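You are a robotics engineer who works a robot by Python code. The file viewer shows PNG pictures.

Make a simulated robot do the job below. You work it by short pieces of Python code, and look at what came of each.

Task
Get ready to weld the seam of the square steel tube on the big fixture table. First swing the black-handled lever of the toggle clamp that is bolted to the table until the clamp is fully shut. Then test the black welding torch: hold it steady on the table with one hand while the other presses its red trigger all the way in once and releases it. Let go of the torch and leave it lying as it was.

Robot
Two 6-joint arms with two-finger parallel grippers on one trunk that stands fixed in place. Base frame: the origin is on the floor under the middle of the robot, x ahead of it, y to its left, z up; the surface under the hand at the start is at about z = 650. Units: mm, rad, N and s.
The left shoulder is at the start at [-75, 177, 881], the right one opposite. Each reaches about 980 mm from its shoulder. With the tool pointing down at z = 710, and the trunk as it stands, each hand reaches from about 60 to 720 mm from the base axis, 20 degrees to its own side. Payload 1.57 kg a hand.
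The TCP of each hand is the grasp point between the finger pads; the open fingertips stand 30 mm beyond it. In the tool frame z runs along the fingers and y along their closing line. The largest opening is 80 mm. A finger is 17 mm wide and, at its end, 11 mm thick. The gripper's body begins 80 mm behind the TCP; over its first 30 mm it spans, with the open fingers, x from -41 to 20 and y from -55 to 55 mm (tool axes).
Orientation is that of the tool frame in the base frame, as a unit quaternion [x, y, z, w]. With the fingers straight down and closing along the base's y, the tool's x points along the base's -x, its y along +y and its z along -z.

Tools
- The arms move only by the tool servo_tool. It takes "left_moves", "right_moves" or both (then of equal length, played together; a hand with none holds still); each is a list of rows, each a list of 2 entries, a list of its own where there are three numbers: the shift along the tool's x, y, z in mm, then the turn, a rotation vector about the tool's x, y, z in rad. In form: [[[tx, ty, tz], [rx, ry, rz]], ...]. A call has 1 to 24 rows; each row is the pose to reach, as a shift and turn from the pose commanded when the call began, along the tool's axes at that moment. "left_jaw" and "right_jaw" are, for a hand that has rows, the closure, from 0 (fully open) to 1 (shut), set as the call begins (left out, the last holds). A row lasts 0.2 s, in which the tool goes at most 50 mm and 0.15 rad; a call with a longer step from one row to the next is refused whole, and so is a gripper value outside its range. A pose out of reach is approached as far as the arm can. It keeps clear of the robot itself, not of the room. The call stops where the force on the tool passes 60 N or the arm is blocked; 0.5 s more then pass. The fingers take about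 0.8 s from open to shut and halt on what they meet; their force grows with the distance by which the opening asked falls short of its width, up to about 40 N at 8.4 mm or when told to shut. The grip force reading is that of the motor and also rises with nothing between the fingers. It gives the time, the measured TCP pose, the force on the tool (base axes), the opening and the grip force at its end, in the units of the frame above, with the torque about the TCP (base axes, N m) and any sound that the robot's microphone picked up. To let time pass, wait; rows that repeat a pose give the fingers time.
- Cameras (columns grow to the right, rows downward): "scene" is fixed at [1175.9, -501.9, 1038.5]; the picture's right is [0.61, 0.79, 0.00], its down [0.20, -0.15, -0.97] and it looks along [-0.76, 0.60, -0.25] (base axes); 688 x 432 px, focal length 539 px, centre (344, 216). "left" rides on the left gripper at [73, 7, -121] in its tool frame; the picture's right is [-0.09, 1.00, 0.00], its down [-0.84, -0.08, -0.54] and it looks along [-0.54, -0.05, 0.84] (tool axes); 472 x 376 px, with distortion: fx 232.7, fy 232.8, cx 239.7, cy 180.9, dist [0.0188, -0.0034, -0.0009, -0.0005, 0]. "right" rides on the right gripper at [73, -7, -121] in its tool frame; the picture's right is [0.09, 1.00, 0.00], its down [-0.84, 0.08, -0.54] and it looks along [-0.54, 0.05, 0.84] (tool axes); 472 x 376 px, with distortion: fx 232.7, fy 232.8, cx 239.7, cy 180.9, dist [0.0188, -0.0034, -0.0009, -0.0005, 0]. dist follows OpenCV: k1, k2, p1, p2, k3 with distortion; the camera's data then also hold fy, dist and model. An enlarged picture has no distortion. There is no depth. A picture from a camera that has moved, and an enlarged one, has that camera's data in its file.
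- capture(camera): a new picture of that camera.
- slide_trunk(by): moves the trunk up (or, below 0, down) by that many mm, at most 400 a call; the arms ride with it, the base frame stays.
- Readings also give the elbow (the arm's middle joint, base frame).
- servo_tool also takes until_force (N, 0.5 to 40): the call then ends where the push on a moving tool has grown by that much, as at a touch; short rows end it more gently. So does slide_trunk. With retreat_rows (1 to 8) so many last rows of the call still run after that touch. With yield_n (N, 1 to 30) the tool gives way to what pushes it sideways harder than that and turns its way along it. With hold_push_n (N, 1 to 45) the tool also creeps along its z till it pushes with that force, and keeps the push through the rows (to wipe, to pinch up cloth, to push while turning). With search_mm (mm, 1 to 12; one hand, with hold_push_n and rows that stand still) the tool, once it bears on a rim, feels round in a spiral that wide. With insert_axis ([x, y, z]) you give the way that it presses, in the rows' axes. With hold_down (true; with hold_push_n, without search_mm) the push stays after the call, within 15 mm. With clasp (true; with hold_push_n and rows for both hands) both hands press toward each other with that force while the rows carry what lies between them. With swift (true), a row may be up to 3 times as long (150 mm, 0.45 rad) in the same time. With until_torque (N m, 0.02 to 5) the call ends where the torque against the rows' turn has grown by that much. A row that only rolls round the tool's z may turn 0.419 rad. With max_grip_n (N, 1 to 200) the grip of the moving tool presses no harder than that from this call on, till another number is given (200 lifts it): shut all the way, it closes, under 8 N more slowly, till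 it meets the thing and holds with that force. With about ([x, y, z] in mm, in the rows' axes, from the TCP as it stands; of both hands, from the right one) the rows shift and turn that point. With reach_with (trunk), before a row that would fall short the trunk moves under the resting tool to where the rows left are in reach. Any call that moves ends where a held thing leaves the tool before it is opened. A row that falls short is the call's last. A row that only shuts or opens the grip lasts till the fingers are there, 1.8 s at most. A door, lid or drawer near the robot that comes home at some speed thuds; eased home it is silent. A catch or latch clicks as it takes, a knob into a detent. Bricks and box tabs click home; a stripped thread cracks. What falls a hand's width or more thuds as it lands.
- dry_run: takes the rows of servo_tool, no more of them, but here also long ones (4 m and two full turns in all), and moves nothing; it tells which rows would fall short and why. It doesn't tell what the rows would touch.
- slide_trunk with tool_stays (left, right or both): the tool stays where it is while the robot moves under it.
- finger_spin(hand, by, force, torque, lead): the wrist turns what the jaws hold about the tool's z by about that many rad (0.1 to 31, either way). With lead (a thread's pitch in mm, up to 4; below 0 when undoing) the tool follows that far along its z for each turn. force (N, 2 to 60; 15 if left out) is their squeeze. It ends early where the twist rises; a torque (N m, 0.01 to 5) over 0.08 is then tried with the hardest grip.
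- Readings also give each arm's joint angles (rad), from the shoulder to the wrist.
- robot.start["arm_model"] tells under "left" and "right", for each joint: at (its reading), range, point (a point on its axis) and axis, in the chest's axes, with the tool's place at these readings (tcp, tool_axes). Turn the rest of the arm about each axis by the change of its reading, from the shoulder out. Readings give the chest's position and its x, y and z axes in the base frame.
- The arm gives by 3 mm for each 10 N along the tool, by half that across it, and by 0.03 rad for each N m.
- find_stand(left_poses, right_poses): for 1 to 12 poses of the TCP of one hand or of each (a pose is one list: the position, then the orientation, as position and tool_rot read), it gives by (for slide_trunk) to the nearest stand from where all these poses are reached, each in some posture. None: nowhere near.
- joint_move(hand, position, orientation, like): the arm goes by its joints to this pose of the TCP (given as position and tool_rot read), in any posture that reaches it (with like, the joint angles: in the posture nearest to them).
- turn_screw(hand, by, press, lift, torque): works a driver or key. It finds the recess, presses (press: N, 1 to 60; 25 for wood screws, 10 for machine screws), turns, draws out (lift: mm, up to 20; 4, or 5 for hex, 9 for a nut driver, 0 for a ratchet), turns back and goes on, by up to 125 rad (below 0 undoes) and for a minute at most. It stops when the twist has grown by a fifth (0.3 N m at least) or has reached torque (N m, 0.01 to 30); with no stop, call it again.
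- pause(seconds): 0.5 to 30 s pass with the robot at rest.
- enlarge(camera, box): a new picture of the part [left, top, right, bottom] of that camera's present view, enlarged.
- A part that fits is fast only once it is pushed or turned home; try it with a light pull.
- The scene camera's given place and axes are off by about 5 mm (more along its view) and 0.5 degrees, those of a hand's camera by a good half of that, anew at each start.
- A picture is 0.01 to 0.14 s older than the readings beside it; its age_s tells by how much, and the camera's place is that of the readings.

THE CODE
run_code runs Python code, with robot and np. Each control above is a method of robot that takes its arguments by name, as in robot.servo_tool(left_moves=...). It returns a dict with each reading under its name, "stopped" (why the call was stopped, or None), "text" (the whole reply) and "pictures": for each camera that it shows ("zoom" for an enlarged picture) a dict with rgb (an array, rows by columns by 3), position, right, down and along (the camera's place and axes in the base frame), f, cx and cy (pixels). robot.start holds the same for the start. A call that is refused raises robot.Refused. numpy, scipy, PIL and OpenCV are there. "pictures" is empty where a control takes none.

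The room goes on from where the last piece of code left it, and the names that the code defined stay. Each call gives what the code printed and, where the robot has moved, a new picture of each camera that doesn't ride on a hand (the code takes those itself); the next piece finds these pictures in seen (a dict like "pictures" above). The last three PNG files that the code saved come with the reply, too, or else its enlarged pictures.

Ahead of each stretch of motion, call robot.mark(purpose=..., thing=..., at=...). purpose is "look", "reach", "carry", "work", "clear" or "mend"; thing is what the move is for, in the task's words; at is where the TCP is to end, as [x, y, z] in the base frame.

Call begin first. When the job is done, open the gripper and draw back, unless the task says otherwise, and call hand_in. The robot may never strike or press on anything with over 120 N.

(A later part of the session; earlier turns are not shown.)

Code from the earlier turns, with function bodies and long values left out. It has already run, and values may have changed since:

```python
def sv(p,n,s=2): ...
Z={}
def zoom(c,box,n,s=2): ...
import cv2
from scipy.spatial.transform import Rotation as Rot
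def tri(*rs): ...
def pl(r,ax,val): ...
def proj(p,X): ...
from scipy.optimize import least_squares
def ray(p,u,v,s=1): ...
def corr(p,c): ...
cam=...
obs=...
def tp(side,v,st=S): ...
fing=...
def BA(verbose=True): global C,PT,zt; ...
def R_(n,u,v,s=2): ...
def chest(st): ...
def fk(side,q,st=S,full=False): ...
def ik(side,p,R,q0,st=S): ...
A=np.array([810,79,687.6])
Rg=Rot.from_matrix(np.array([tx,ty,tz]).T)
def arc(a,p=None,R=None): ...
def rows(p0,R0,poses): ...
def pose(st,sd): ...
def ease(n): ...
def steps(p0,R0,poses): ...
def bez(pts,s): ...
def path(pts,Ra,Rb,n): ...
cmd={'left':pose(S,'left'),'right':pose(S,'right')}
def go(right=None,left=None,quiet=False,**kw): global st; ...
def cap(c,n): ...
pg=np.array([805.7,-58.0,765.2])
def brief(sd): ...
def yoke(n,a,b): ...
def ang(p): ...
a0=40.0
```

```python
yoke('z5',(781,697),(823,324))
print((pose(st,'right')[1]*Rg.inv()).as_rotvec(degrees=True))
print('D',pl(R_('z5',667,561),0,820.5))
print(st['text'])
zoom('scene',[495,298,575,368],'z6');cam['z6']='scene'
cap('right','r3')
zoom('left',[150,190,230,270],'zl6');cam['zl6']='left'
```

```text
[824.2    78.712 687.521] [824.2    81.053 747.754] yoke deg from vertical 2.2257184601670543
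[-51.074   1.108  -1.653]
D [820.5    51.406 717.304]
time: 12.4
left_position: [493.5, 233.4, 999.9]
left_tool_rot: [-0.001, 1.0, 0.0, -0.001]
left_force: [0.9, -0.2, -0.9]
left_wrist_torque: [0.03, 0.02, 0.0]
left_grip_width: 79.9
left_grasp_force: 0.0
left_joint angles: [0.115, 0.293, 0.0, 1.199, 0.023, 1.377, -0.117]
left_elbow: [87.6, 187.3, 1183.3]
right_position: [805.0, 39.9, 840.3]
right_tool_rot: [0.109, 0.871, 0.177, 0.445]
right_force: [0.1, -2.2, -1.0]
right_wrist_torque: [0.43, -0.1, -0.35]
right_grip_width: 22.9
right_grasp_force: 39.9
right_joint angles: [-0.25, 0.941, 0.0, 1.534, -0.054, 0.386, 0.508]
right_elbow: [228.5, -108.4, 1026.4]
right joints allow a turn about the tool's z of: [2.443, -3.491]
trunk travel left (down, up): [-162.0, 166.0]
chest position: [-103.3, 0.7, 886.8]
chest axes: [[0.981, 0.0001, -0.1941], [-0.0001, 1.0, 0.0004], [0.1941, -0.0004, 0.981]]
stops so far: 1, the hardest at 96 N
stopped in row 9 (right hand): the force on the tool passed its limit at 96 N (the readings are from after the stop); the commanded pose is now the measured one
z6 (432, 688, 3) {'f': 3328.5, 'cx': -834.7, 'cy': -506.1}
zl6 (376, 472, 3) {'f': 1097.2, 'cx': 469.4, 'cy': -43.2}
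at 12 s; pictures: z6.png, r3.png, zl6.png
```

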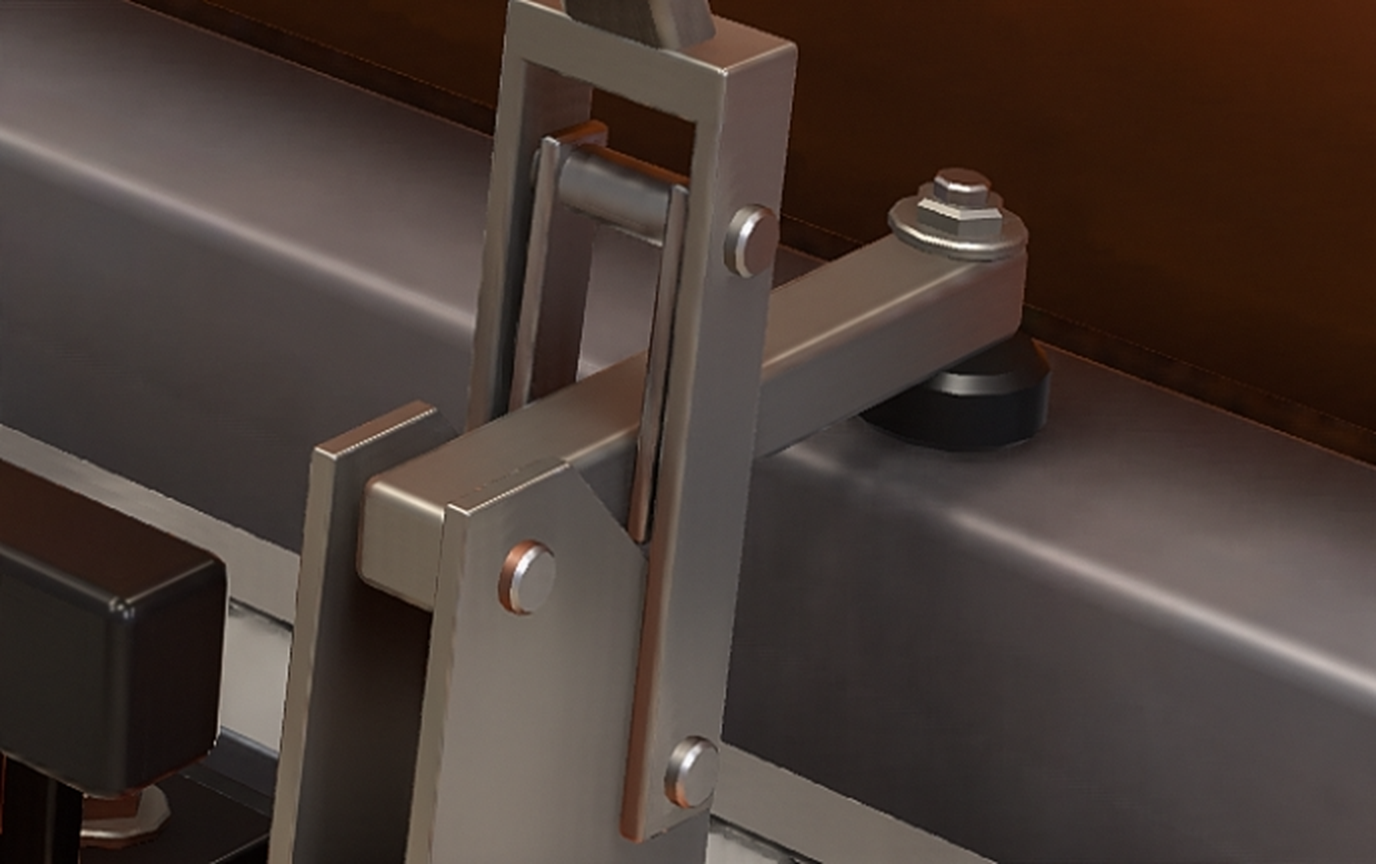

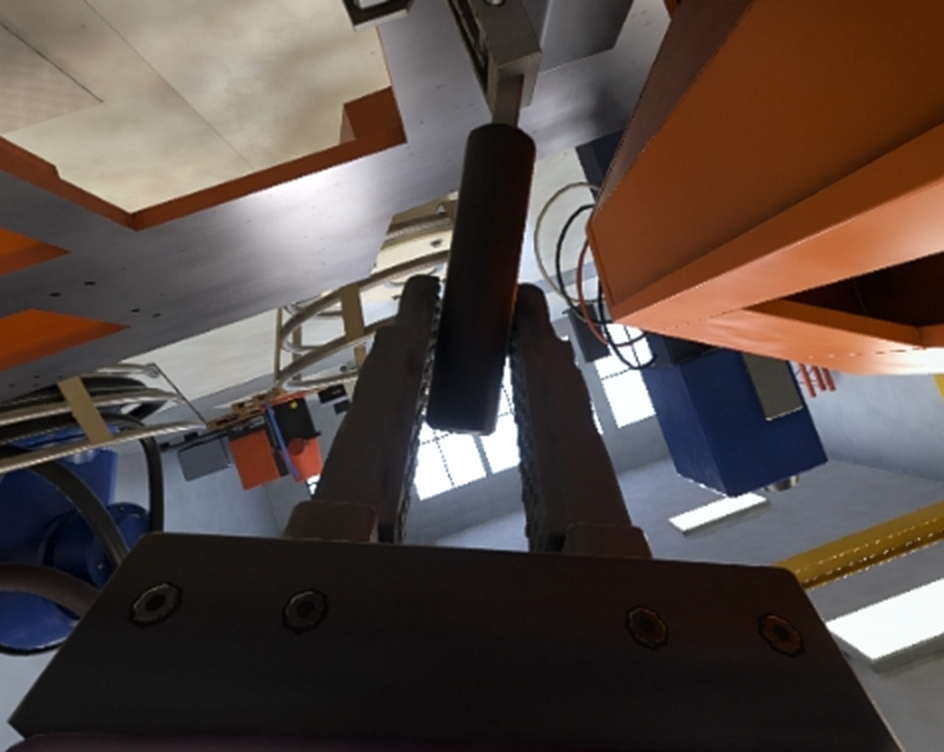

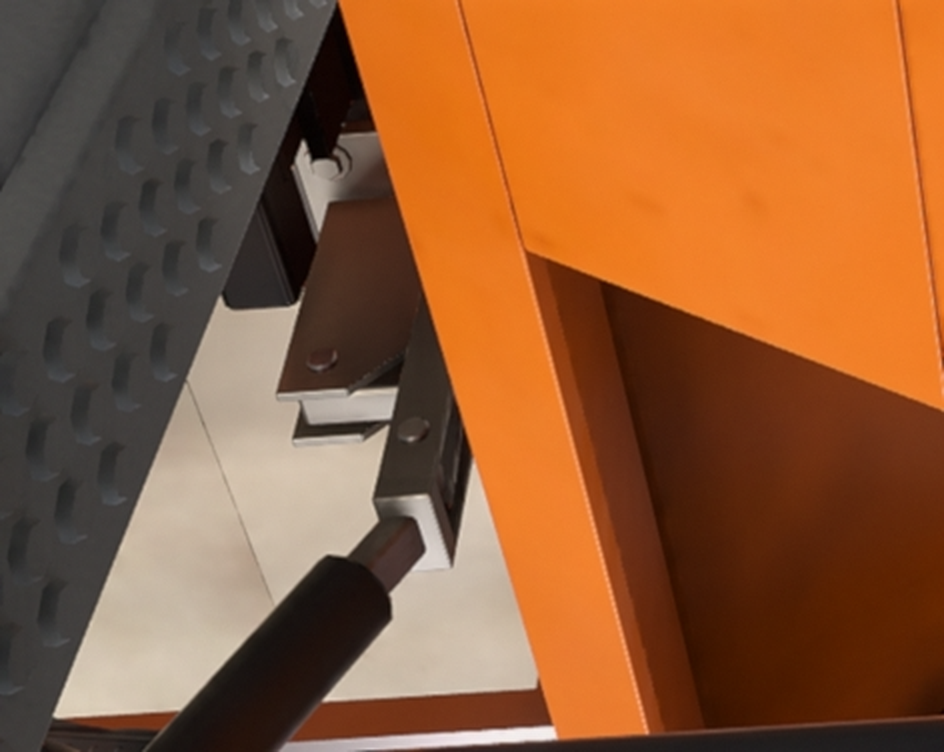

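```python
def edge(n,a,b,x):
    a=pl(R_(n,*a),0,x);b=pl(R_(n,*b),0,x);return np.degrees(np.arctan2(a[1]-b[1],a[2]-b[2]))
print('link',edge('z6',(672,190),(631,535),815),'yoke',edge('z6',(697,125),(621,830),819.5),'cheek',edge('z6',(447,512),(416,860),816))
p1,R1=pose(st,'right');cmd['right']=(p1,R1)
Wp=[]
for s in np.linspace(0,1,9)[1:]:
    Wp.append((arc(3.4*s,p1,R1)[0],Rot.from_rotvec([np.radians(2.0*s),0,0])*R1))
go(right=Wp,until_force=18,quiet=True);brief('right');print(ang(st['right_position']))
zoom('scene',[495,298,575,368],'z7');cam['z7']='scene'
print(np.abs(Z['z7']['rgb'].astype(int)-Z['z6']['rgb']).mean())
g=lambda n:cv2.cvtColor(Z[n]['rgb'],cv2.COLOR_RGB2GRAY)[0:150,250:420].astype(np.float32)
print(cv2.phaseCorrelate(g('z6'),g('z7')))
```

```text
link 3.142043665053091 yoke 2.0094719374807997 cheek 0.9767450898296953
right stop stopped in row 8 (right hand): the force on the tool changed by as much as was asked; the commanded pose now lies on the row's line, as far along as the tool got pos [805.0, 39.6, 840.6] cmd [805.   39.6 840.6] F [-2.8, -3.4, -2.4] None T [0.7, 0.04, 0.05] w 22.1 40.2 ['time: 14.6', 'stops so far: 1, the hardest at 96 N', "stopped in row 8 (right hand): the force on the tool changed by as much as was asked; the commanded pose now lies on the row's line, as far along as the tool got"]
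46.030927897162
z7 (432, 688, 3) {'f': 3328.5, 'cx': -834.7, 'cy': -506.1}
0.9067715062446167
((0.013629609722713099, -0.010695928824674183), 0.9886028797008373)
at 15 s; pictures: scene, z7.png
```

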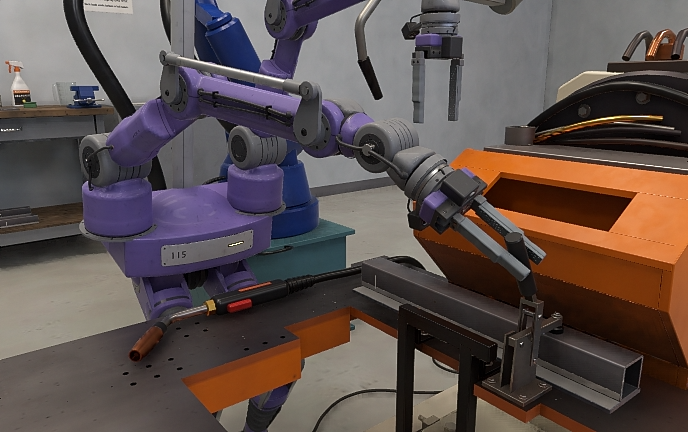

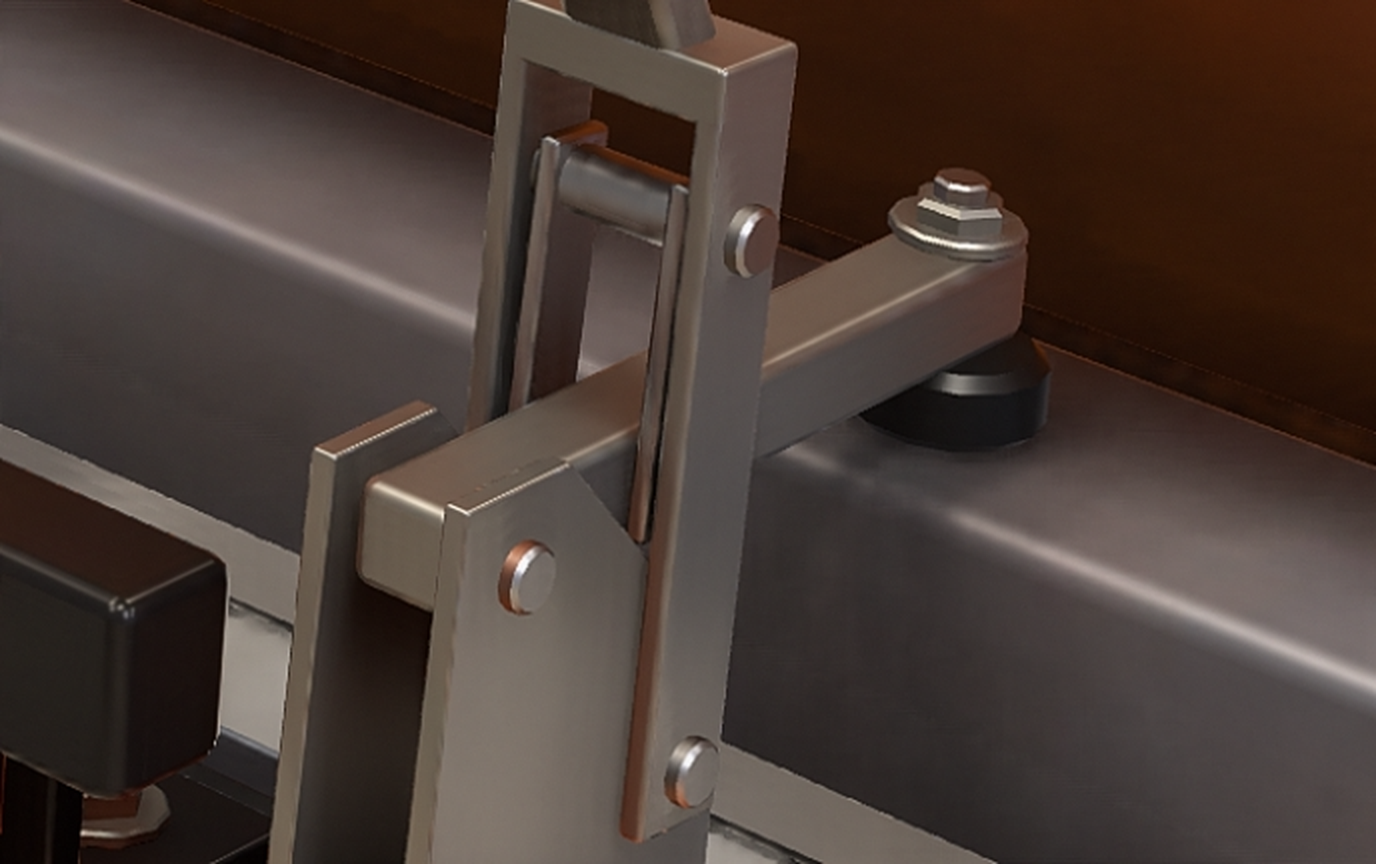

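```python
zoom('scene',[195,262,315,337],'zt2');cam['zt2']='scene'
zoom('left',[0,0,110,50],'zl7');cam['zl7']='left'
print('stripe corner',tri(R_('zt',409,139,1),R_('zl3',15,45)))
```

```text
zt2 (432, 688, 3) {'f': 3092.2, 'cx': 854.3, 'cy': -262.7}
zl7 (376, 472, 3) {'f': 1025.2, 'cx': 1033.8, 'cy': 855.5}
stripe corner (array([ 351.229, -105.421,  680.48 ]), [0.5, 0.5])
at 15 s; pictures: zt2.png, zl7.png
```

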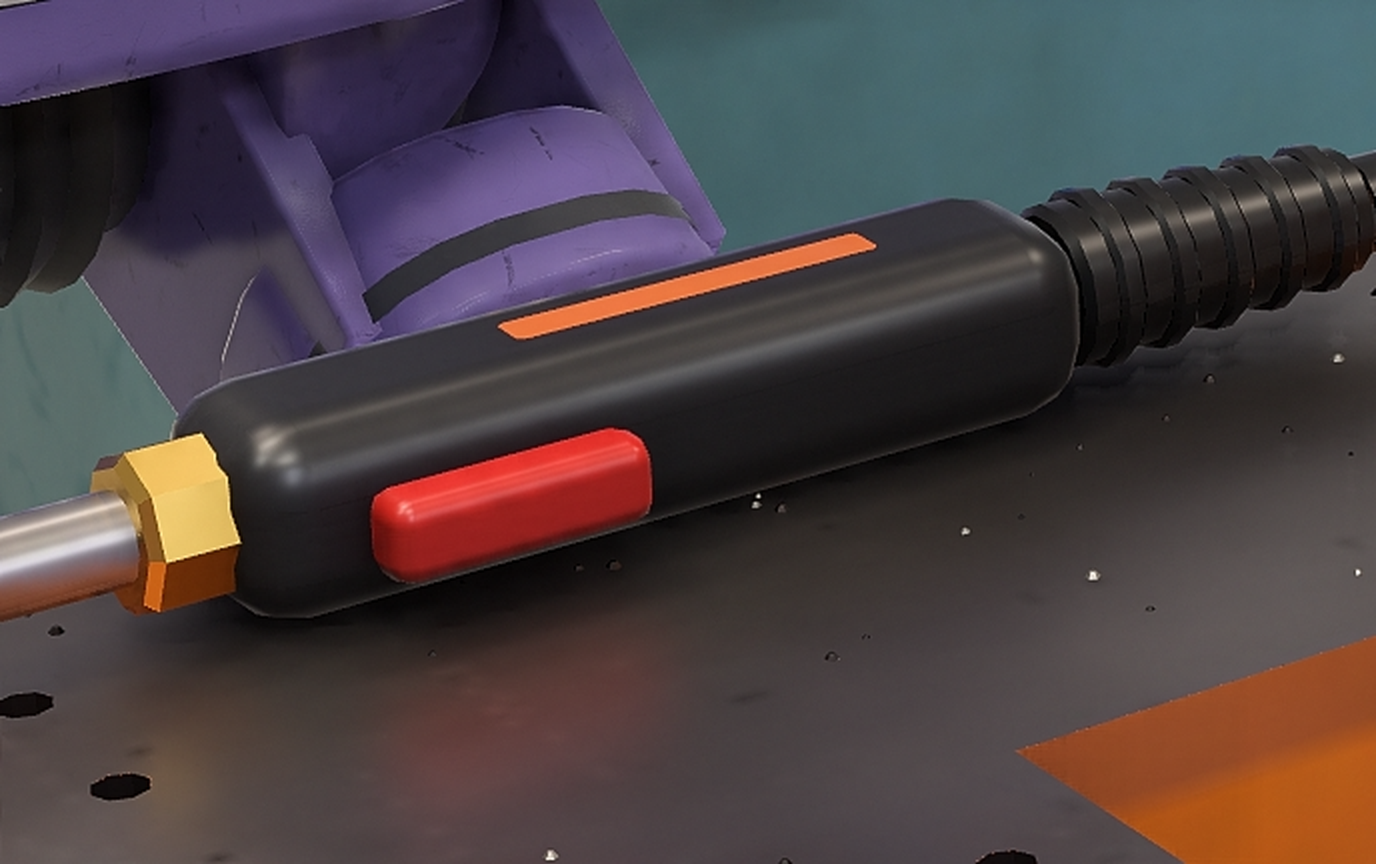

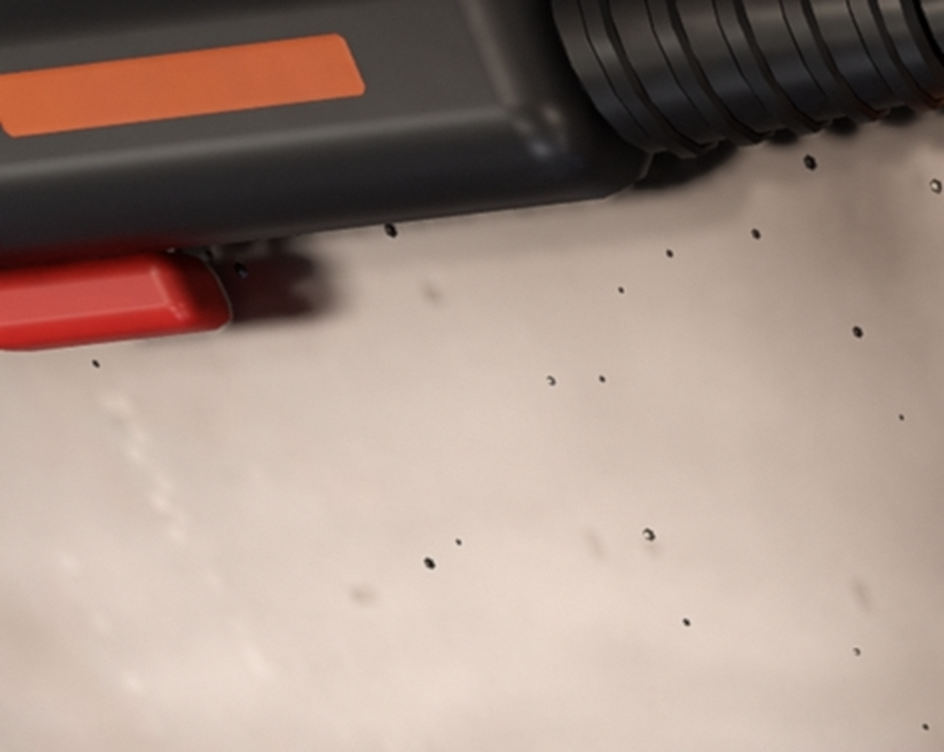

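```python
for a,b in [((519,340),(10,137)),((879,246),(366,94)),((857,232),(341,34))]:
    print('stripe',tri(R_('zt2',*a),R_('zl7',*b)))
print('stripe4',pl(R_('zt2',497,325),2,680.5))
print('rear corner',tri(R_('zt2',1040,262),R_('zl7',545,130)))
print('front corner',pl(R_('zt2',275,450),2,677))
print('body side lower edge',pl(R_('zl7',600,199),2,654),pl(R_('zl7',300,235),2,654),pl(R_('zr3',940,55),2,655),pl(R_('zr3',680,31),2,655),pl(R_('zr3',652,5),2,655))
print('trig',[pl(R_('zr3',*uv),2,z) for uv,z in [((692,70),660),((838,70),668),((760,91),660),((760,39),671)]])
print('trig z',[pl(R_('zt2',*uv),0,377) for uv in [(405,510),(410,581),(635,455),(645,513)]])
print('neck',pl(R_('zt2',110,540),2,664),pl(R_('zt2',0,568),2,664))
print('table rear edge',pl(R_('s',0,718),2,zt),pl(R_('s',290,642),2,zt))
```

```text
stripe (array([ 351.223, -105.19 ,  680.805]), [0.1, 0.1])
stripe (array([351.37 , -41.3  , 681.112]), [0.3, 0.3])
stripe (array([343.561, -40.996, 681.186]), [0.5, 0.5])
stripe4 [ 342.97  -104.662  680.5  ]
rear corner (array([358.447, -16.412, 674.885]), [1.1, 1.1])
front corner [ 359.579 -150.018  677.   ]
body side lower edge [365.383 -24.383 654.   ] [365.518 -82.098 654.   ] [364.796 -60.585 655.   ] [ 366.499 -144.031  655.   ] [ 361.097 -154.3    655.   ]
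trig [array([ 376.204, -138.963,  660.   ]), array([372.941, -95.831, 668.   ]), array([ 379.405, -116.119,  660.   ]), array([ 368.179, -122.89 ,  671.   ])]
trig z [array([ 377.   , -137.723,  669.936]), array([ 377.   , -137.609,  658.473]), array([377.   , -99.385, 668.63 ]), array([377.   , -98.188, 658.762])]
neck [ 346.909 -171.612  664.   ] [ 346.361 -188.663  664.   ]
table rear edge [ 294.135 -469.336  647.657] [ 295.492 -257.933  647.657]
at 15 s; pictures: none, as the robot has not moved
```

```python
p1,R1=pose(st,'right');cmd['right']=(p1,R1)
pb=p1+R1.apply([0,0,-75])
robot.mark(purpose='clear',thing='black-handled lever of the toggle clamp',at=[float(x) for x in pb])
go(right=[(p1,R1)],right_jaw=0.35,quiet=True);brief('right')
if st['right_grip_width']>40:
    go(right=path([p1,pb],R1,R1,4),quiet=True);brief('right')
zoom('scene',[495,298,575,368],'z8');cam['z8']='scene'
print(cv2.phaseCorrelate(g('z6'),g('z8')))
Rd=Rot.from_quat([0,1,0,0])
RL=Rot.from_rotvec([np.radians(-20),0,0])*Rot.from_rotvec([0,0,-np.pi/2])*Rd
RR=Rot.from_rotvec([np.radians(12),0,0])*Rot.from_rotvec([0,np.radians(10),0])*Rd
zL=RL.apply([0,0,1]);zR=RR.apply([0,0,1]);print(RL.as_matrix().T,RR.as_matrix().T)
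pL=np.array([347.3,-62,655])-30*zL; pLpre=pL-60*zL
pR=np.array([402,-117,661])-30*zR; pRpre=pR+[18,-8,50]
pl0,Rl0=cmd['left'];pr0,Rr0=cmd['right']
WL=path([pl0,[470,70,970],pLpre-110*zL,pLpre],Rl0,RL,16)
WR=path([pr0,pr0+R1.apply([0,0,-90])+[0,-50,0],pRpre+[70,-20,90],pRpre],Rr0,RR,16)
print(steps(pl0,Rl0,WL),steps(pr0,Rr0,WR))
def pts(side,q,R):
    J=fk(side,q,full=True);o=[a+(b-a)*s for a,b in zip(J[1:],J[2:]) for s in np.linspace(0,1,10)];o.append(J[-1]+R.apply([73,0,-121]));return np.array(o)
ql=st['left_joint angles'];qr=st['right_joint angles']
for (a,Ra),(b,Rb) in zip(WL+[(pL,RL),(pL,RL)],WR+[(pR,RR),(pR-[28,0,0],RR)]):
    ql,e=ik('left',a,Ra,ql);qr,e2=ik('right',b,Rb,qr)
    d=np.linalg.norm(pts('left',ql,Ra)[:,None]-pts('right',qr,Rb)[None],axis=2).min()
    print(a.round(),ql.round(2),b.round(),qr.round(2),round(d))
print(robot.dry_run(left_moves=rows(pl0,Rl0,WL+[(pL,RL),(pL,RL)]),right_moves=rows(pr0,Rr0,WR+[(pR,RR),(pR-[28,0,0],RR)]))['text'])
```

```text
right stop None pos [805.0, 39.8, 840.7] cmd [805.   39.6 840.6] F [0.5, -0.1, -0.1] [-0.12, -0.62, -0.49] T [0.01, -0.02, -0.01] w 52.1 0.1 ['time: 15.7', 'stops so far: 1, the hardest at 96 N']
right stop None pos [743.7, 24.7, 882.4] cmd [744.173  22.246 880.897] F [-0.4, -0.3, 0.3] None T [0.01, 0.02, 0.0] w 52.1 0.0 ['time: 16.9', 'stops so far: 1, the hardest at 96 N']
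z8 (432, 688, 3) {'f': 3328.5, 'cx': -834.7, 'cy': -506.1}
((0.0029184431727600213, -0.07694810116537099), 0.8797325168892189)
[[-0.     0.94  -0.342]
 [ 1.     0.    -0.   ]
 [-0.    -0.342 -0.94 ]] [[-0.985 -0.036  0.17 ]
 [ 0.     0.978  0.208]
 [-0.174  0.205 -0.963]]
(np.float64(35.85644134906456), 0.13225930772779207) (np.float64(37.558830358812656), 0.09411258418839405)
[491. 220. 997.] [ 0.09  0.27  0.    1.22  0.03  1.37 -0.14] [738.  16. 885.] [-0.23  0.63  0.    1.66  0.07  0.41  0.41] 251
[487. 200. 992.] [ 0.06  0.24  0.    1.25  0.03  1.36 -0.17] [727.   7. 889.] [-0.21  0.6   0.    1.65  0.13  0.46  0.35] 236
[480. 177. 984.] [ 0.02  0.21  0.    1.29  0.04  1.35 -0.22] [712.  -6. 892.] [-0.19  0.56  0.    1.63  0.18  0.52  0.28] 220
[471. 151. 973.] [-0.03  0.17  0.    1.34  0.05  1.33 -0.28] [693. -20. 894.] [-0.17  0.51  0.    1.62  0.22  0.6   0.22] 205
[459. 125. 959.] [-0.07  0.12  0.    1.41  0.07  1.32 -0.35] [670. -37. 891.] [-0.14  0.47  0.    1.62  0.26  0.69  0.17] 193
[444.  99. 941.] [-0.12  0.08  0.    1.48  0.08  1.3  -0.43] [643. -54. 885.] [-0.11  0.42  0.    1.64  0.29  0.78  0.12] 185
[428.  76. 920.] [-0.16  0.05  0.    1.56  0.1   1.29 -0.52] [614. -72. 876.] [-0.08  0.38  0.    1.66  0.3   0.88  0.08] 181
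[412.  54. 897.] [-0.2   0.03  0.    1.65  0.12  1.28 -0.61] [584. -89. 862.] [-0.05  0.35  0.    1.69  0.31  0.99  0.04] 180
[395.  35. 873.] [-0.23  0.01  0.    1.74  0.15  1.27 -0.72] [ 553. -103.  846.] [-0.03  0.32  0.    1.74  0.3   1.08  0.01] 181
[381.  18. 848.] [-0.26  0.02  0.    1.83  0.17  1.26 -0.82] [ 524. -116.  828.] [-0.01  0.31  0.    1.79  0.29  1.18 -0.01] 181
[368.   5. 823.] [-0.28  0.03  0.    1.92  0.19  1.26 -0.93] [ 498. -125.  809.] [ 0.01  0.31  0.    1.84  0.28  1.27 -0.03] 181
[359.  -7. 800.] [-0.3   0.06  0.    2.    0.22  1.26 -1.03] [ 475. -130.  791.] [ 0.01  0.32  0.    1.89  0.26  1.35 -0.04] 170
[353. -16. 779.] [-0.31  0.1   0.    2.08  0.24  1.27 -1.13] [ 456. -133.  774.] [ 0.02  0.33  0.    1.94  0.24  1.42 -0.04] 157
[349. -23. 762.] [-0.31  0.14  0.    2.14  0.26  1.28 -1.21] [ 442. -134.  759.] [ 0.01  0.35  0.    1.99  0.23  1.48 -0.04] 145
[348. -28. 749.] [-0.32  0.17  0.    2.19  0.27  1.28 -1.28] [ 432. -133.  748.] [ 0.    0.38  0.    2.02  0.21  1.52 -0.04] 134
[347. -31. 740.] [-0.32  0.2   0.    2.22  0.28  1.29 -1.33] [ 425. -131.  740.] [-0.    0.39  0.    2.04  0.21  1.55 -0.04] 127
[347. -52. 683.] [-0.36  0.36  0.    2.38  0.27  1.28 -1.29] [ 407. -123.  690.] [-0.02  0.45  0.    2.2   0.21  1.55 -0.02] 93
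[347. -52. 683.] [-0.36  0.36  0.    2.38  0.27  1.28 -1.29] [ 379. -123.  690.] [-0.02  0.4   0.    2.26  0.21  1.55 -0.02] 78
every row is in reach
at 17 s; pictures: scene, z8.png
```

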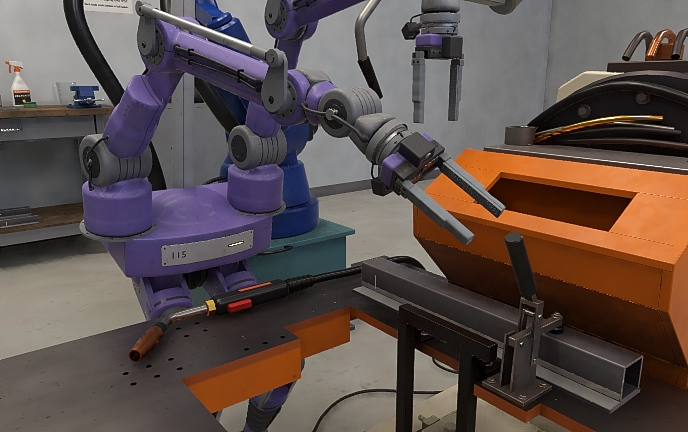

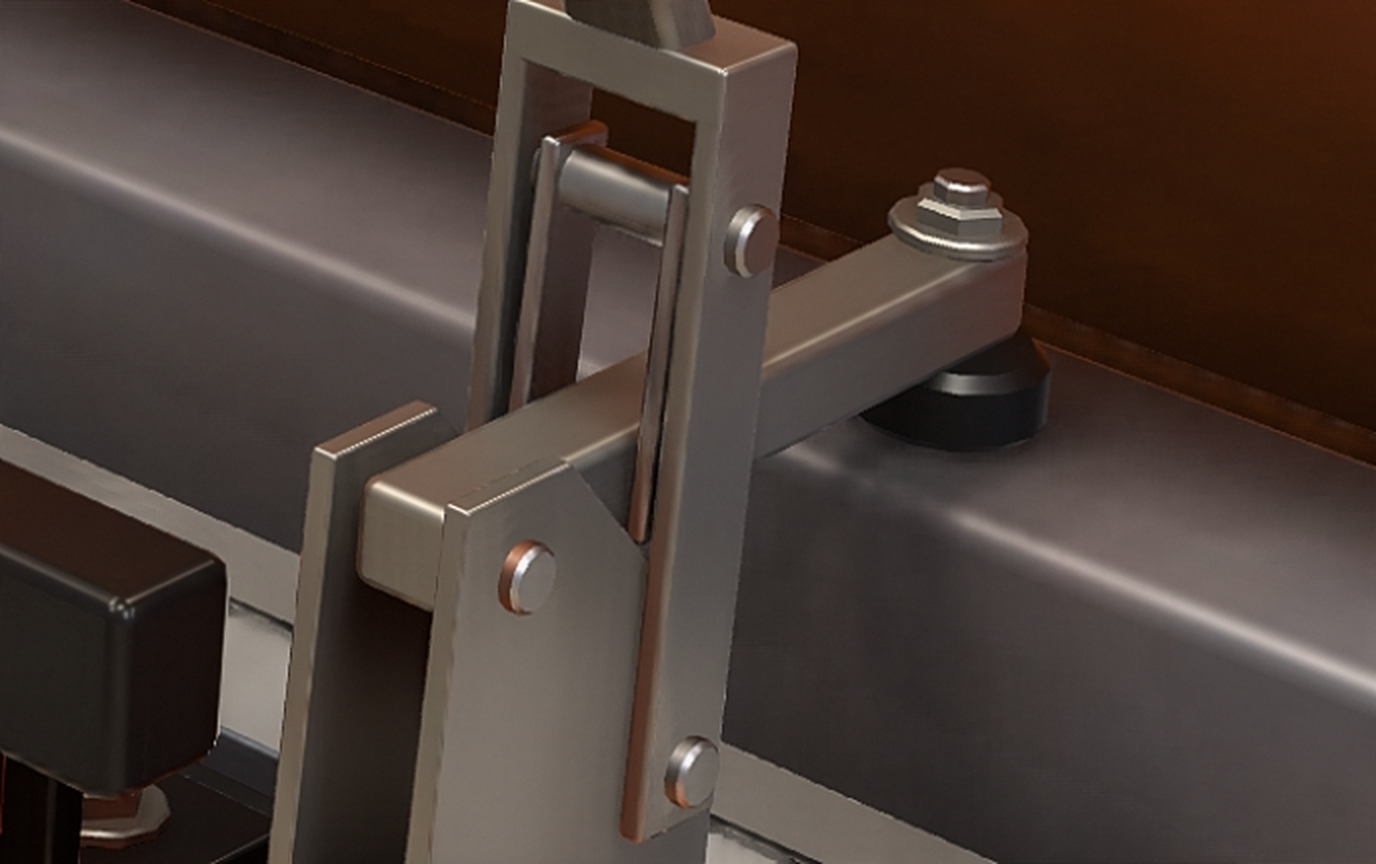

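```python
robot.mark(purpose='reach',thing='black welding torch',at=[float(x) for x in pL])
go(left=WL,right=WR,left_jaw=0.2,right_jaw=1.0,quiet=True);brief('left');brief('right')
cap('left','l4');cap('right','r4')
for n in('l4','r4'):
    print(n,[ (proj(corr(Z[n],C[cam[n]]),X)*2).round() for X in ([351.2,-105.2,680.8],[351.4,-41.3,681],[343.5,-41,681],[377,-137.7,670])])
```

```text
left stop None pos [348.2, -31.3, 741.5] cmd [347.3   -31.218 739.572] F [0.3, 0.3, 0.1] None T [0.0, 0.02, 0.03] w 64.0 0.0 ['time: 20.6', 'stops so far: 1, the hardest at 96 N']
right stop None pos [426.9, -133.3, 744.4] cmd [ 425.209 -131.143  739.899] F [0.1, 0.8, -0.9] None T [0.02, 0.01, 0.03] w 0.0 29.9 ['time: 20.6', 'stops so far: 1, the hardest at 96 N']
l4 [array([493., 347.]), array([483., 247.]), array([463., 248.]), array([540., 365.])]
r4 [array([538.,  92.]), array([692., 114.]), array([699.,  91.]), array([440., 159.])]
at 21 s; pictures: scene, l4.png, r4.png
```

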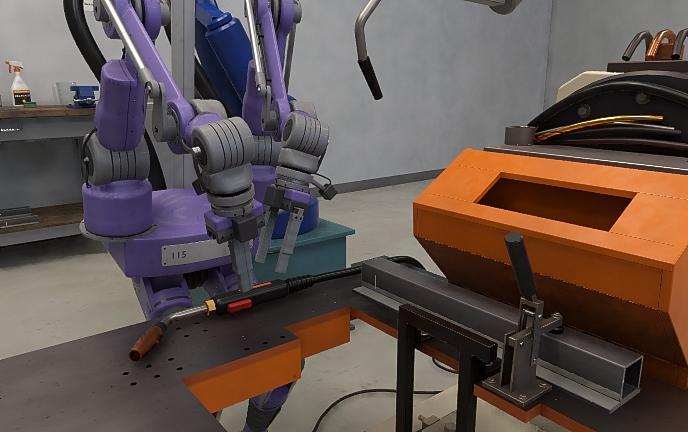

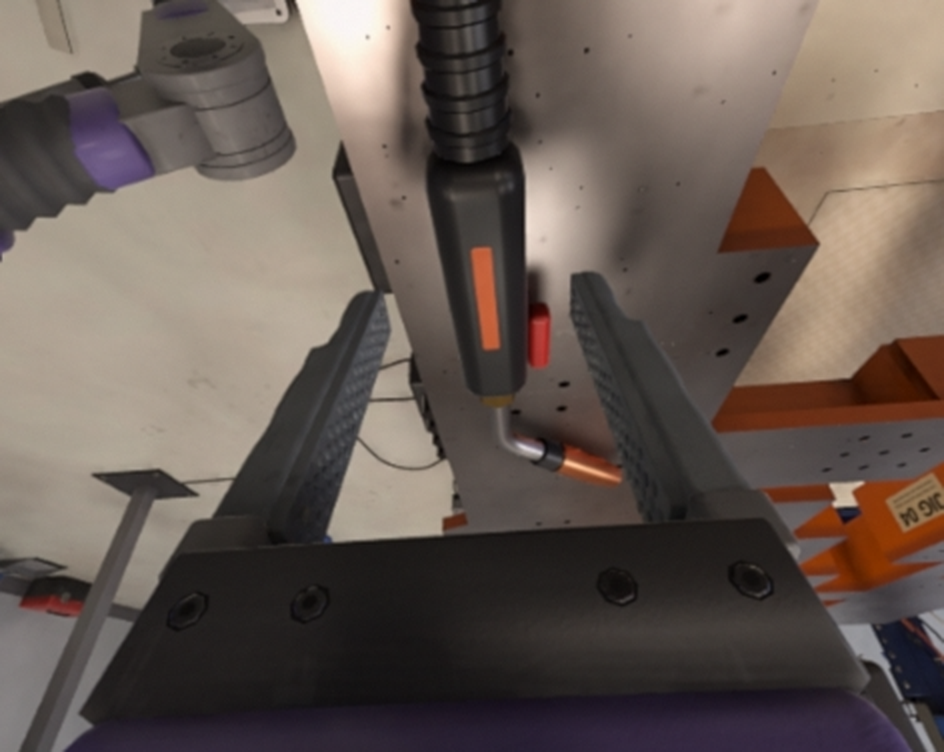

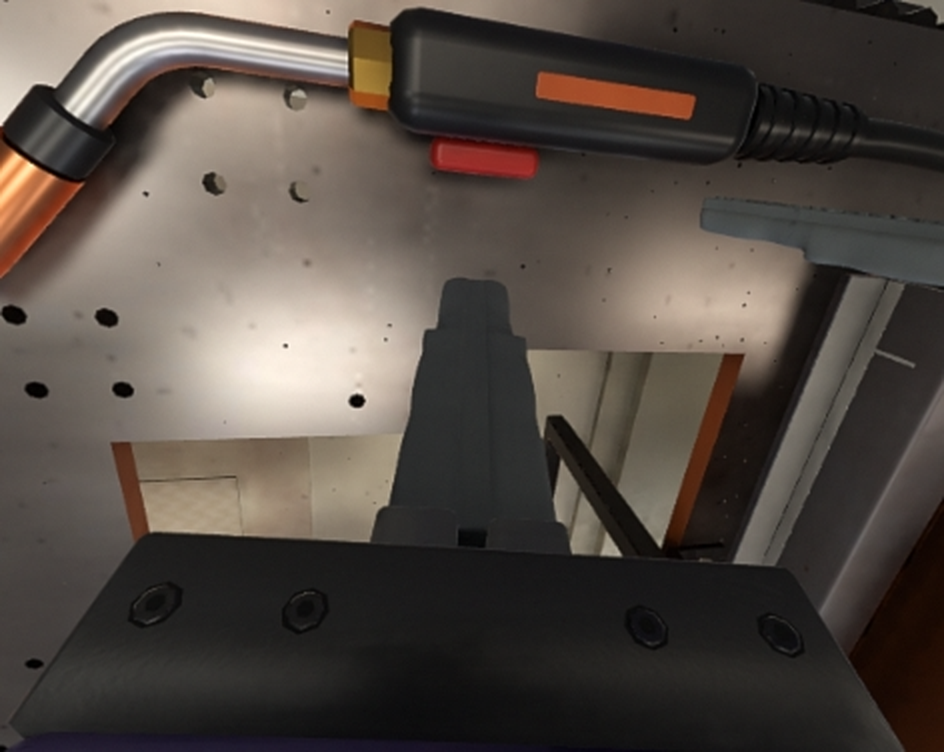

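```python
st4=st
zoom('left',[170,70,310,210],'zl9');cam['zl9']='left'
zoom('right',[185,0,385,160],'zr9');cam['zr9']='right'
for y in(-32,32): print('L tip',proj(corr(Z['zl9'],C['left']),tp('left',[7.7,y,30],st))*2)
for y in(-10,0,10): print('R tip',proj(corr(Z['zr9'],C['right']),tp('right',[7.7,y,30],st))*2)
print('Ltip in R',[proj(corr(Z['zr9'],C['right']),tp('left',[x,32,30],st))*2 for x in(-7.7,7.7)])
print(st['text'])
print(fk('right',st['right_joint angles'],st)[0],fk('left',st['left_joint angles'],st)[0])
print((pose(st,'right')[1]*RR.inv()).as_rotvec(degrees=True),(pose(st,'left')[1]*RL.inv()).as_rotvec(degrees=True))
```

```text
zl9 (376, 472, 3) {'f': 628.2, 'cx': 235.0, 'cy': 297.6}
zr9 (376, 472, 3) {'f': 551.8, 'cx': 129.5, 'cy': 424.4}
L tip [213.526 413.328]
L tip [706.538 369.985]
R tip [189.364 660.424]
R tip [259.68 666.4 ]
R tip [329.55  672.338]
Ltip in R [array([805.64 , 462.876]), array([864.482, 468.373])]
time: 20.6
left_position: [348.2, -31.3, 741.5]
left_tool_rot: [0.697, 0.696, -0.123, 0.12]
left_force: [0.3, 0.3, 0.1]
left_wrist_torque: [0.0, 0.02, 0.03]
left_grip_width: 64.0
left_grasp_force: 0.0
left_joint angles: [-0.319, 0.202, 0.0, 2.208, 0.279, 1.288, -1.326]
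left_elbow: [53.9, 152.0, 1197.1]
right_position: [426.9, -133.3, 744.4]
right_tool_rot: [-0.013, 0.992, 0.095, -0.085]
right_force: [0.1, 0.8, -0.9]
right_wrist_torque: [0.02, 0.01, 0.03]
right_grip_width: 0.0
right_grasp_force: 29.9
right_joint angles: [-0.005, 0.387, 0.0, 2.025, 0.187, 1.552, -0.04]
right_elbow: [113.3, -175.1, 1166.7]
left joints allow a turn about the tool's z of: [1.571, -4.189]
right joints allow a turn about the tool's z of: [2.967, -2.967]
trunk travel left (down, up): [-162.0, 166.0]
chest position: [-104.7, -0.3, 886.8]
chest axes: [[0.981, 0.0, -0.1938], [0.0, 1.0, 0.0], [0.1938, 0.0, 0.981]]
stops so far: 1, the hardest at 96 N
[ 425.819 -133.415  743.993] [347.804 -31.014 741.016]
[-1.011 -0.259  0.511] [ 0.209  0.225 -0.122]
at 21 s; pictures: zl9.png, zr9.png
```

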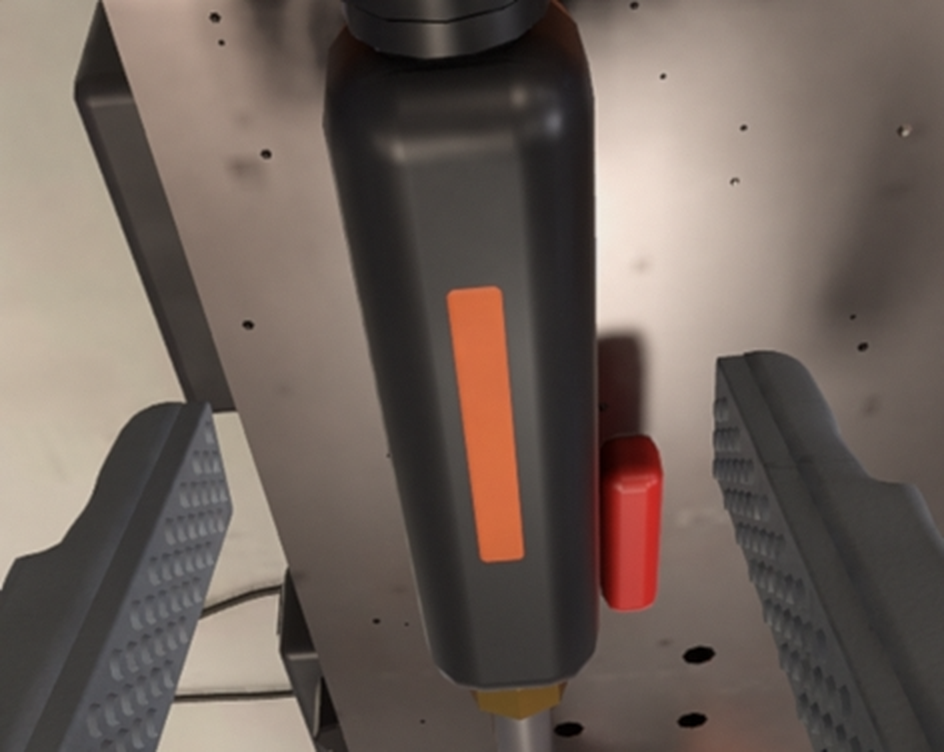

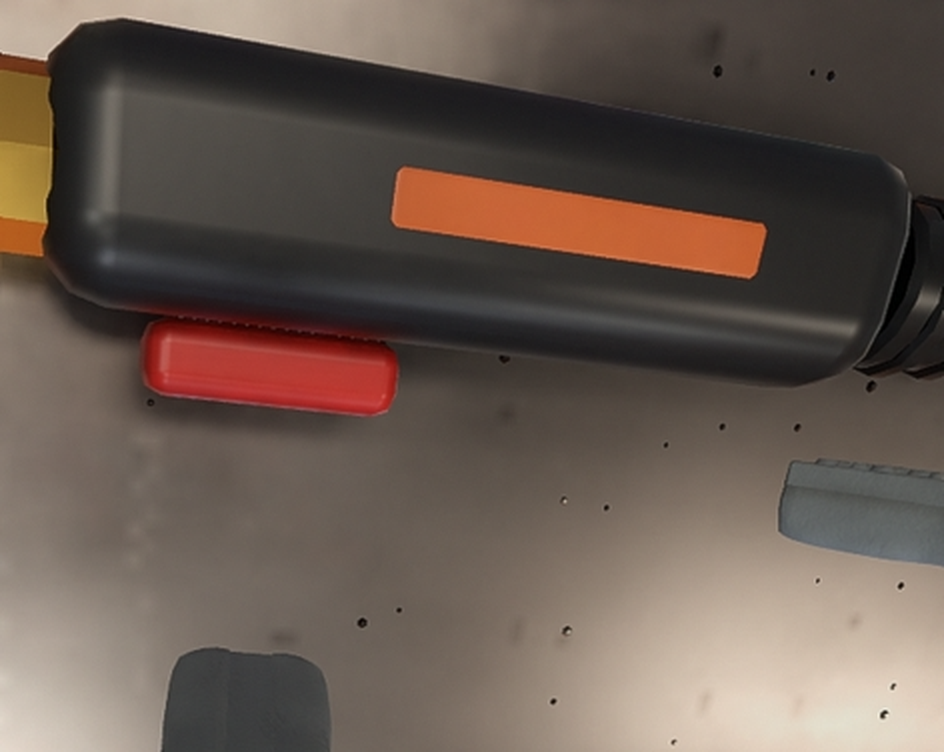

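```python
obs.update({
's1':[('zt2',519,340,2),('zl7',10,137,2),('zl9',525,560,2),('zr9',390,227,2)],
's2':[('zt2',879,246,2),('zl7',366,94,2),('zl9',502,285,2),('zr9',757,279,2)],
's3':[('zt2',857,232,2),('zl7',341,34,2),('zl9',446,290,2),('zr9',768,224,2)],
's4':[('zt2',497,325,2),('zl9',481,563,2),('zr9',398,166,2)],
})
obs['h1']=obs['h1'][:3]+[('l4',722.5,352.5,2)];obs['h2']=obs['h2'][:3]+[('l4',740.5,318.5,2)];obs['h3']=obs['h3'][:3]+[('l4',762.5,277.5,2)]
obs['h8']=obs['h8'][:2]+[('r4',215,183.5,2),('zl9',692,720,2)];obs['h9']=obs['h9'][:2]+[('r4',301,191,2),('zl9',698,655,2)]
fing2=[('zl9','left',1,-32,208,403),('zl9','left',1,32,717,358),('zr9','right',1,0,250,653),('zr9','left',-1,32,790,461)]
def BA2():
    global C,PT,zt
    names=list(obs)
    X0=[tri(*[ray(Z[n],u,v,s) for n,u,v,s in obs[k]])[0] for k in names]
    def res(x):
        C={'scene':x[0:6],'left':x[6:12],'right':x[12:18]};zt=x[18];w=x[19];X=x[20:].reshape(-1,3)
        r=list(x[0:6]/[4,4,7,.007,.007,.007])+list(x[6:12]/[2,2,3,.004,.004,.004])+list(x[12:18]/[2,2,3,.004,.004,.004])+[(zt-650)/4,(w-8)/1]
        for k,Xk in zip(names,X):
            for n,u,v,s in obs[k]:
                p=corr(Z[n],C[cam[n]]); r+=list((proj(p,Xk)-[u/s,v/s])/p['f']/(0.0005 if cam[n]=='scene' else 0.004 if n in('zl9','zr9','l4','r4') else 0.002))
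            if k[0] in'hc': r.append((Xk[2]-zt)/0.3)
        for n,sd,sx,y,u,v in fing:
            p=corr(Z[n],C['scene']); r+=list((proj(p,tp(sd,[sx*w,y,30]))-[u/2,v/2])/p['f']/0.001)
        for n,sd,sx,y,u,v in fing2:
            p=corr(Z[n],C[cam[n]]); r+=list((proj(p,tp(sd,[sx*w,y,30],st4))-[u/2,v/2])/p['f']/(0.003 if cam[n]==sd else 0.007))
        return np.array(r)
    x0=np.concatenate([np.zeros(18),[650,8],np.ravel(X0)])
    s=least_squares(res,x0,x_scale=np.array([1,1,1,.002,.002,.002]*3+[1]*(len(x0)-18)),max_nfev=6)
    x=s.x;C={'scene':x[0:6],'left':x[6:12],'right':x[12:18]};zt=x[18];PT=dict(zip(names,x[20:].reshape(-1,3)))
    print(C,zt,x[19],'cost',s.cost,s.fun[-20:]);print({k:PT[k] for k in('s1','s2','s3','s4','end')})
BA2()
print('trigger corners',tri(R_('zt2',405,510),R_('zr9',163,368)),tri(R_('zt2',635,455),R_('zr9',383,398),R_('zl9',652,484)))
print('trigger face',pl(R_('zl9',662,480),2,670),pl(R_('zl9',657,595),2,670),pl(R_('zr9',270,405),2,670))
print('trigger back',pl(R_('zl9',604,500),2,670),pl(R_('zr9',270,331),2,672))
print('body',pl(R_('zl9',596,300),2,672),pl(R_('zl9',358,300),2,672))
```

```text
{'scene': array([-4.784, -2.958, -3.494,  0.007, -0.004,  0.003]), 'left': array([ 1.021, -0.221,  2.783, -0.002, -0.   , -0.001]), 'right': array([ 2.125,  0.449,  5.003, -0.004, -0.003,  0.001])} 648.7334313061132 8.544106050167331 cost 14.949305771998674 [-1.664  0.131 -1.07   0.271  1.038 -0.103 -0.405  0.199 -0.135  0.495  1.448  0.269  0.943 -0.069 -0.595  0.291  0.67   0.817  0.778 -0.507]
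{'s1': array([ 353.828, -105.372,  681.991]), 's2': array([353.818, -41.458, 682.327]), 's3': array([345.904, -41.306, 682.25 ]), 's4': array([ 345.942, -105.265,  682.014]), 'end': array([810.427, -82.275, 770.67 ])}
trigger corners (array([ 377.322, -137.196,  670.236]), [0.1, 0.1]) (array([378.64 , -99.561, 670.378]), [0.7, 0.6, 0.7])
trigger face [ 380.694 -100.144  670.   ] [ 380.875 -135.871  670.   ] [ 381.238 -118.697  670.   ]
trigger back [ 369.857 -104.474  670.   ] [ 369.984 -120.323  672.   ]
body [368.521 -54.448 672.   ] [331.351 -50.274 672.   ]
at 21 s; pictures: none, as the robot has not moved
```

```python
cmd['left']=(np.array([347.9,-31.2,741.0]),RL);cmd['right']=pose(st,'right')
pL=np.array([349.9,-62,656])-30*zL
pR=np.array([401,-118,662])-30*zR
pl0,Rl0=cmd['left'];pr0,Rr0=cmd['right']
robot.mark(purpose='reach',thing='black welding torch',at=[float(x) for x in pL])
go(left=path([pl0,pL],Rl0,RL,5),right=path([pr0,pR+[8,0,18],pR],Rr0,RR,5),quiet=True);brief('left');brief('right')
print(tp('left',[0,0,30],st),tp('right',[8.5,0,30],st))
cap('left','l5');cap('right','r5');zoom('scene',[195,252,315,327],'z10');cam['z10']='scene'
```

```text
left stop None pos [349.2, -51.0, 684.5] cmd [349.9   -51.739 684.191] F [-0.2, -0.5, 0.0] None T [-0.03, -0.03, 0.01] w 64.0 0.0 ['time: 22.1', 'stops so far: 1, the hardest at 96 N']
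right stop None pos [406.5, -122.9, 691.7] cmd [ 406.209 -124.143  690.899] F [-0.3, 0.2, 1.2] None T [-0.01, 0.0, 0.0] w 0.0 29.7 ['time: 22.1', 'stops so far: 1, the hardest at 96 N']
[349.067 -61.157 656.272] [ 392.847 -117.189  664.255]
z10 (432, 688, 3) {'f': 3092.2, 'cx': 854.3, 'cy': -205.4}
at 22 s; pictures: scene, l5.png, r5.png, z10.png
```

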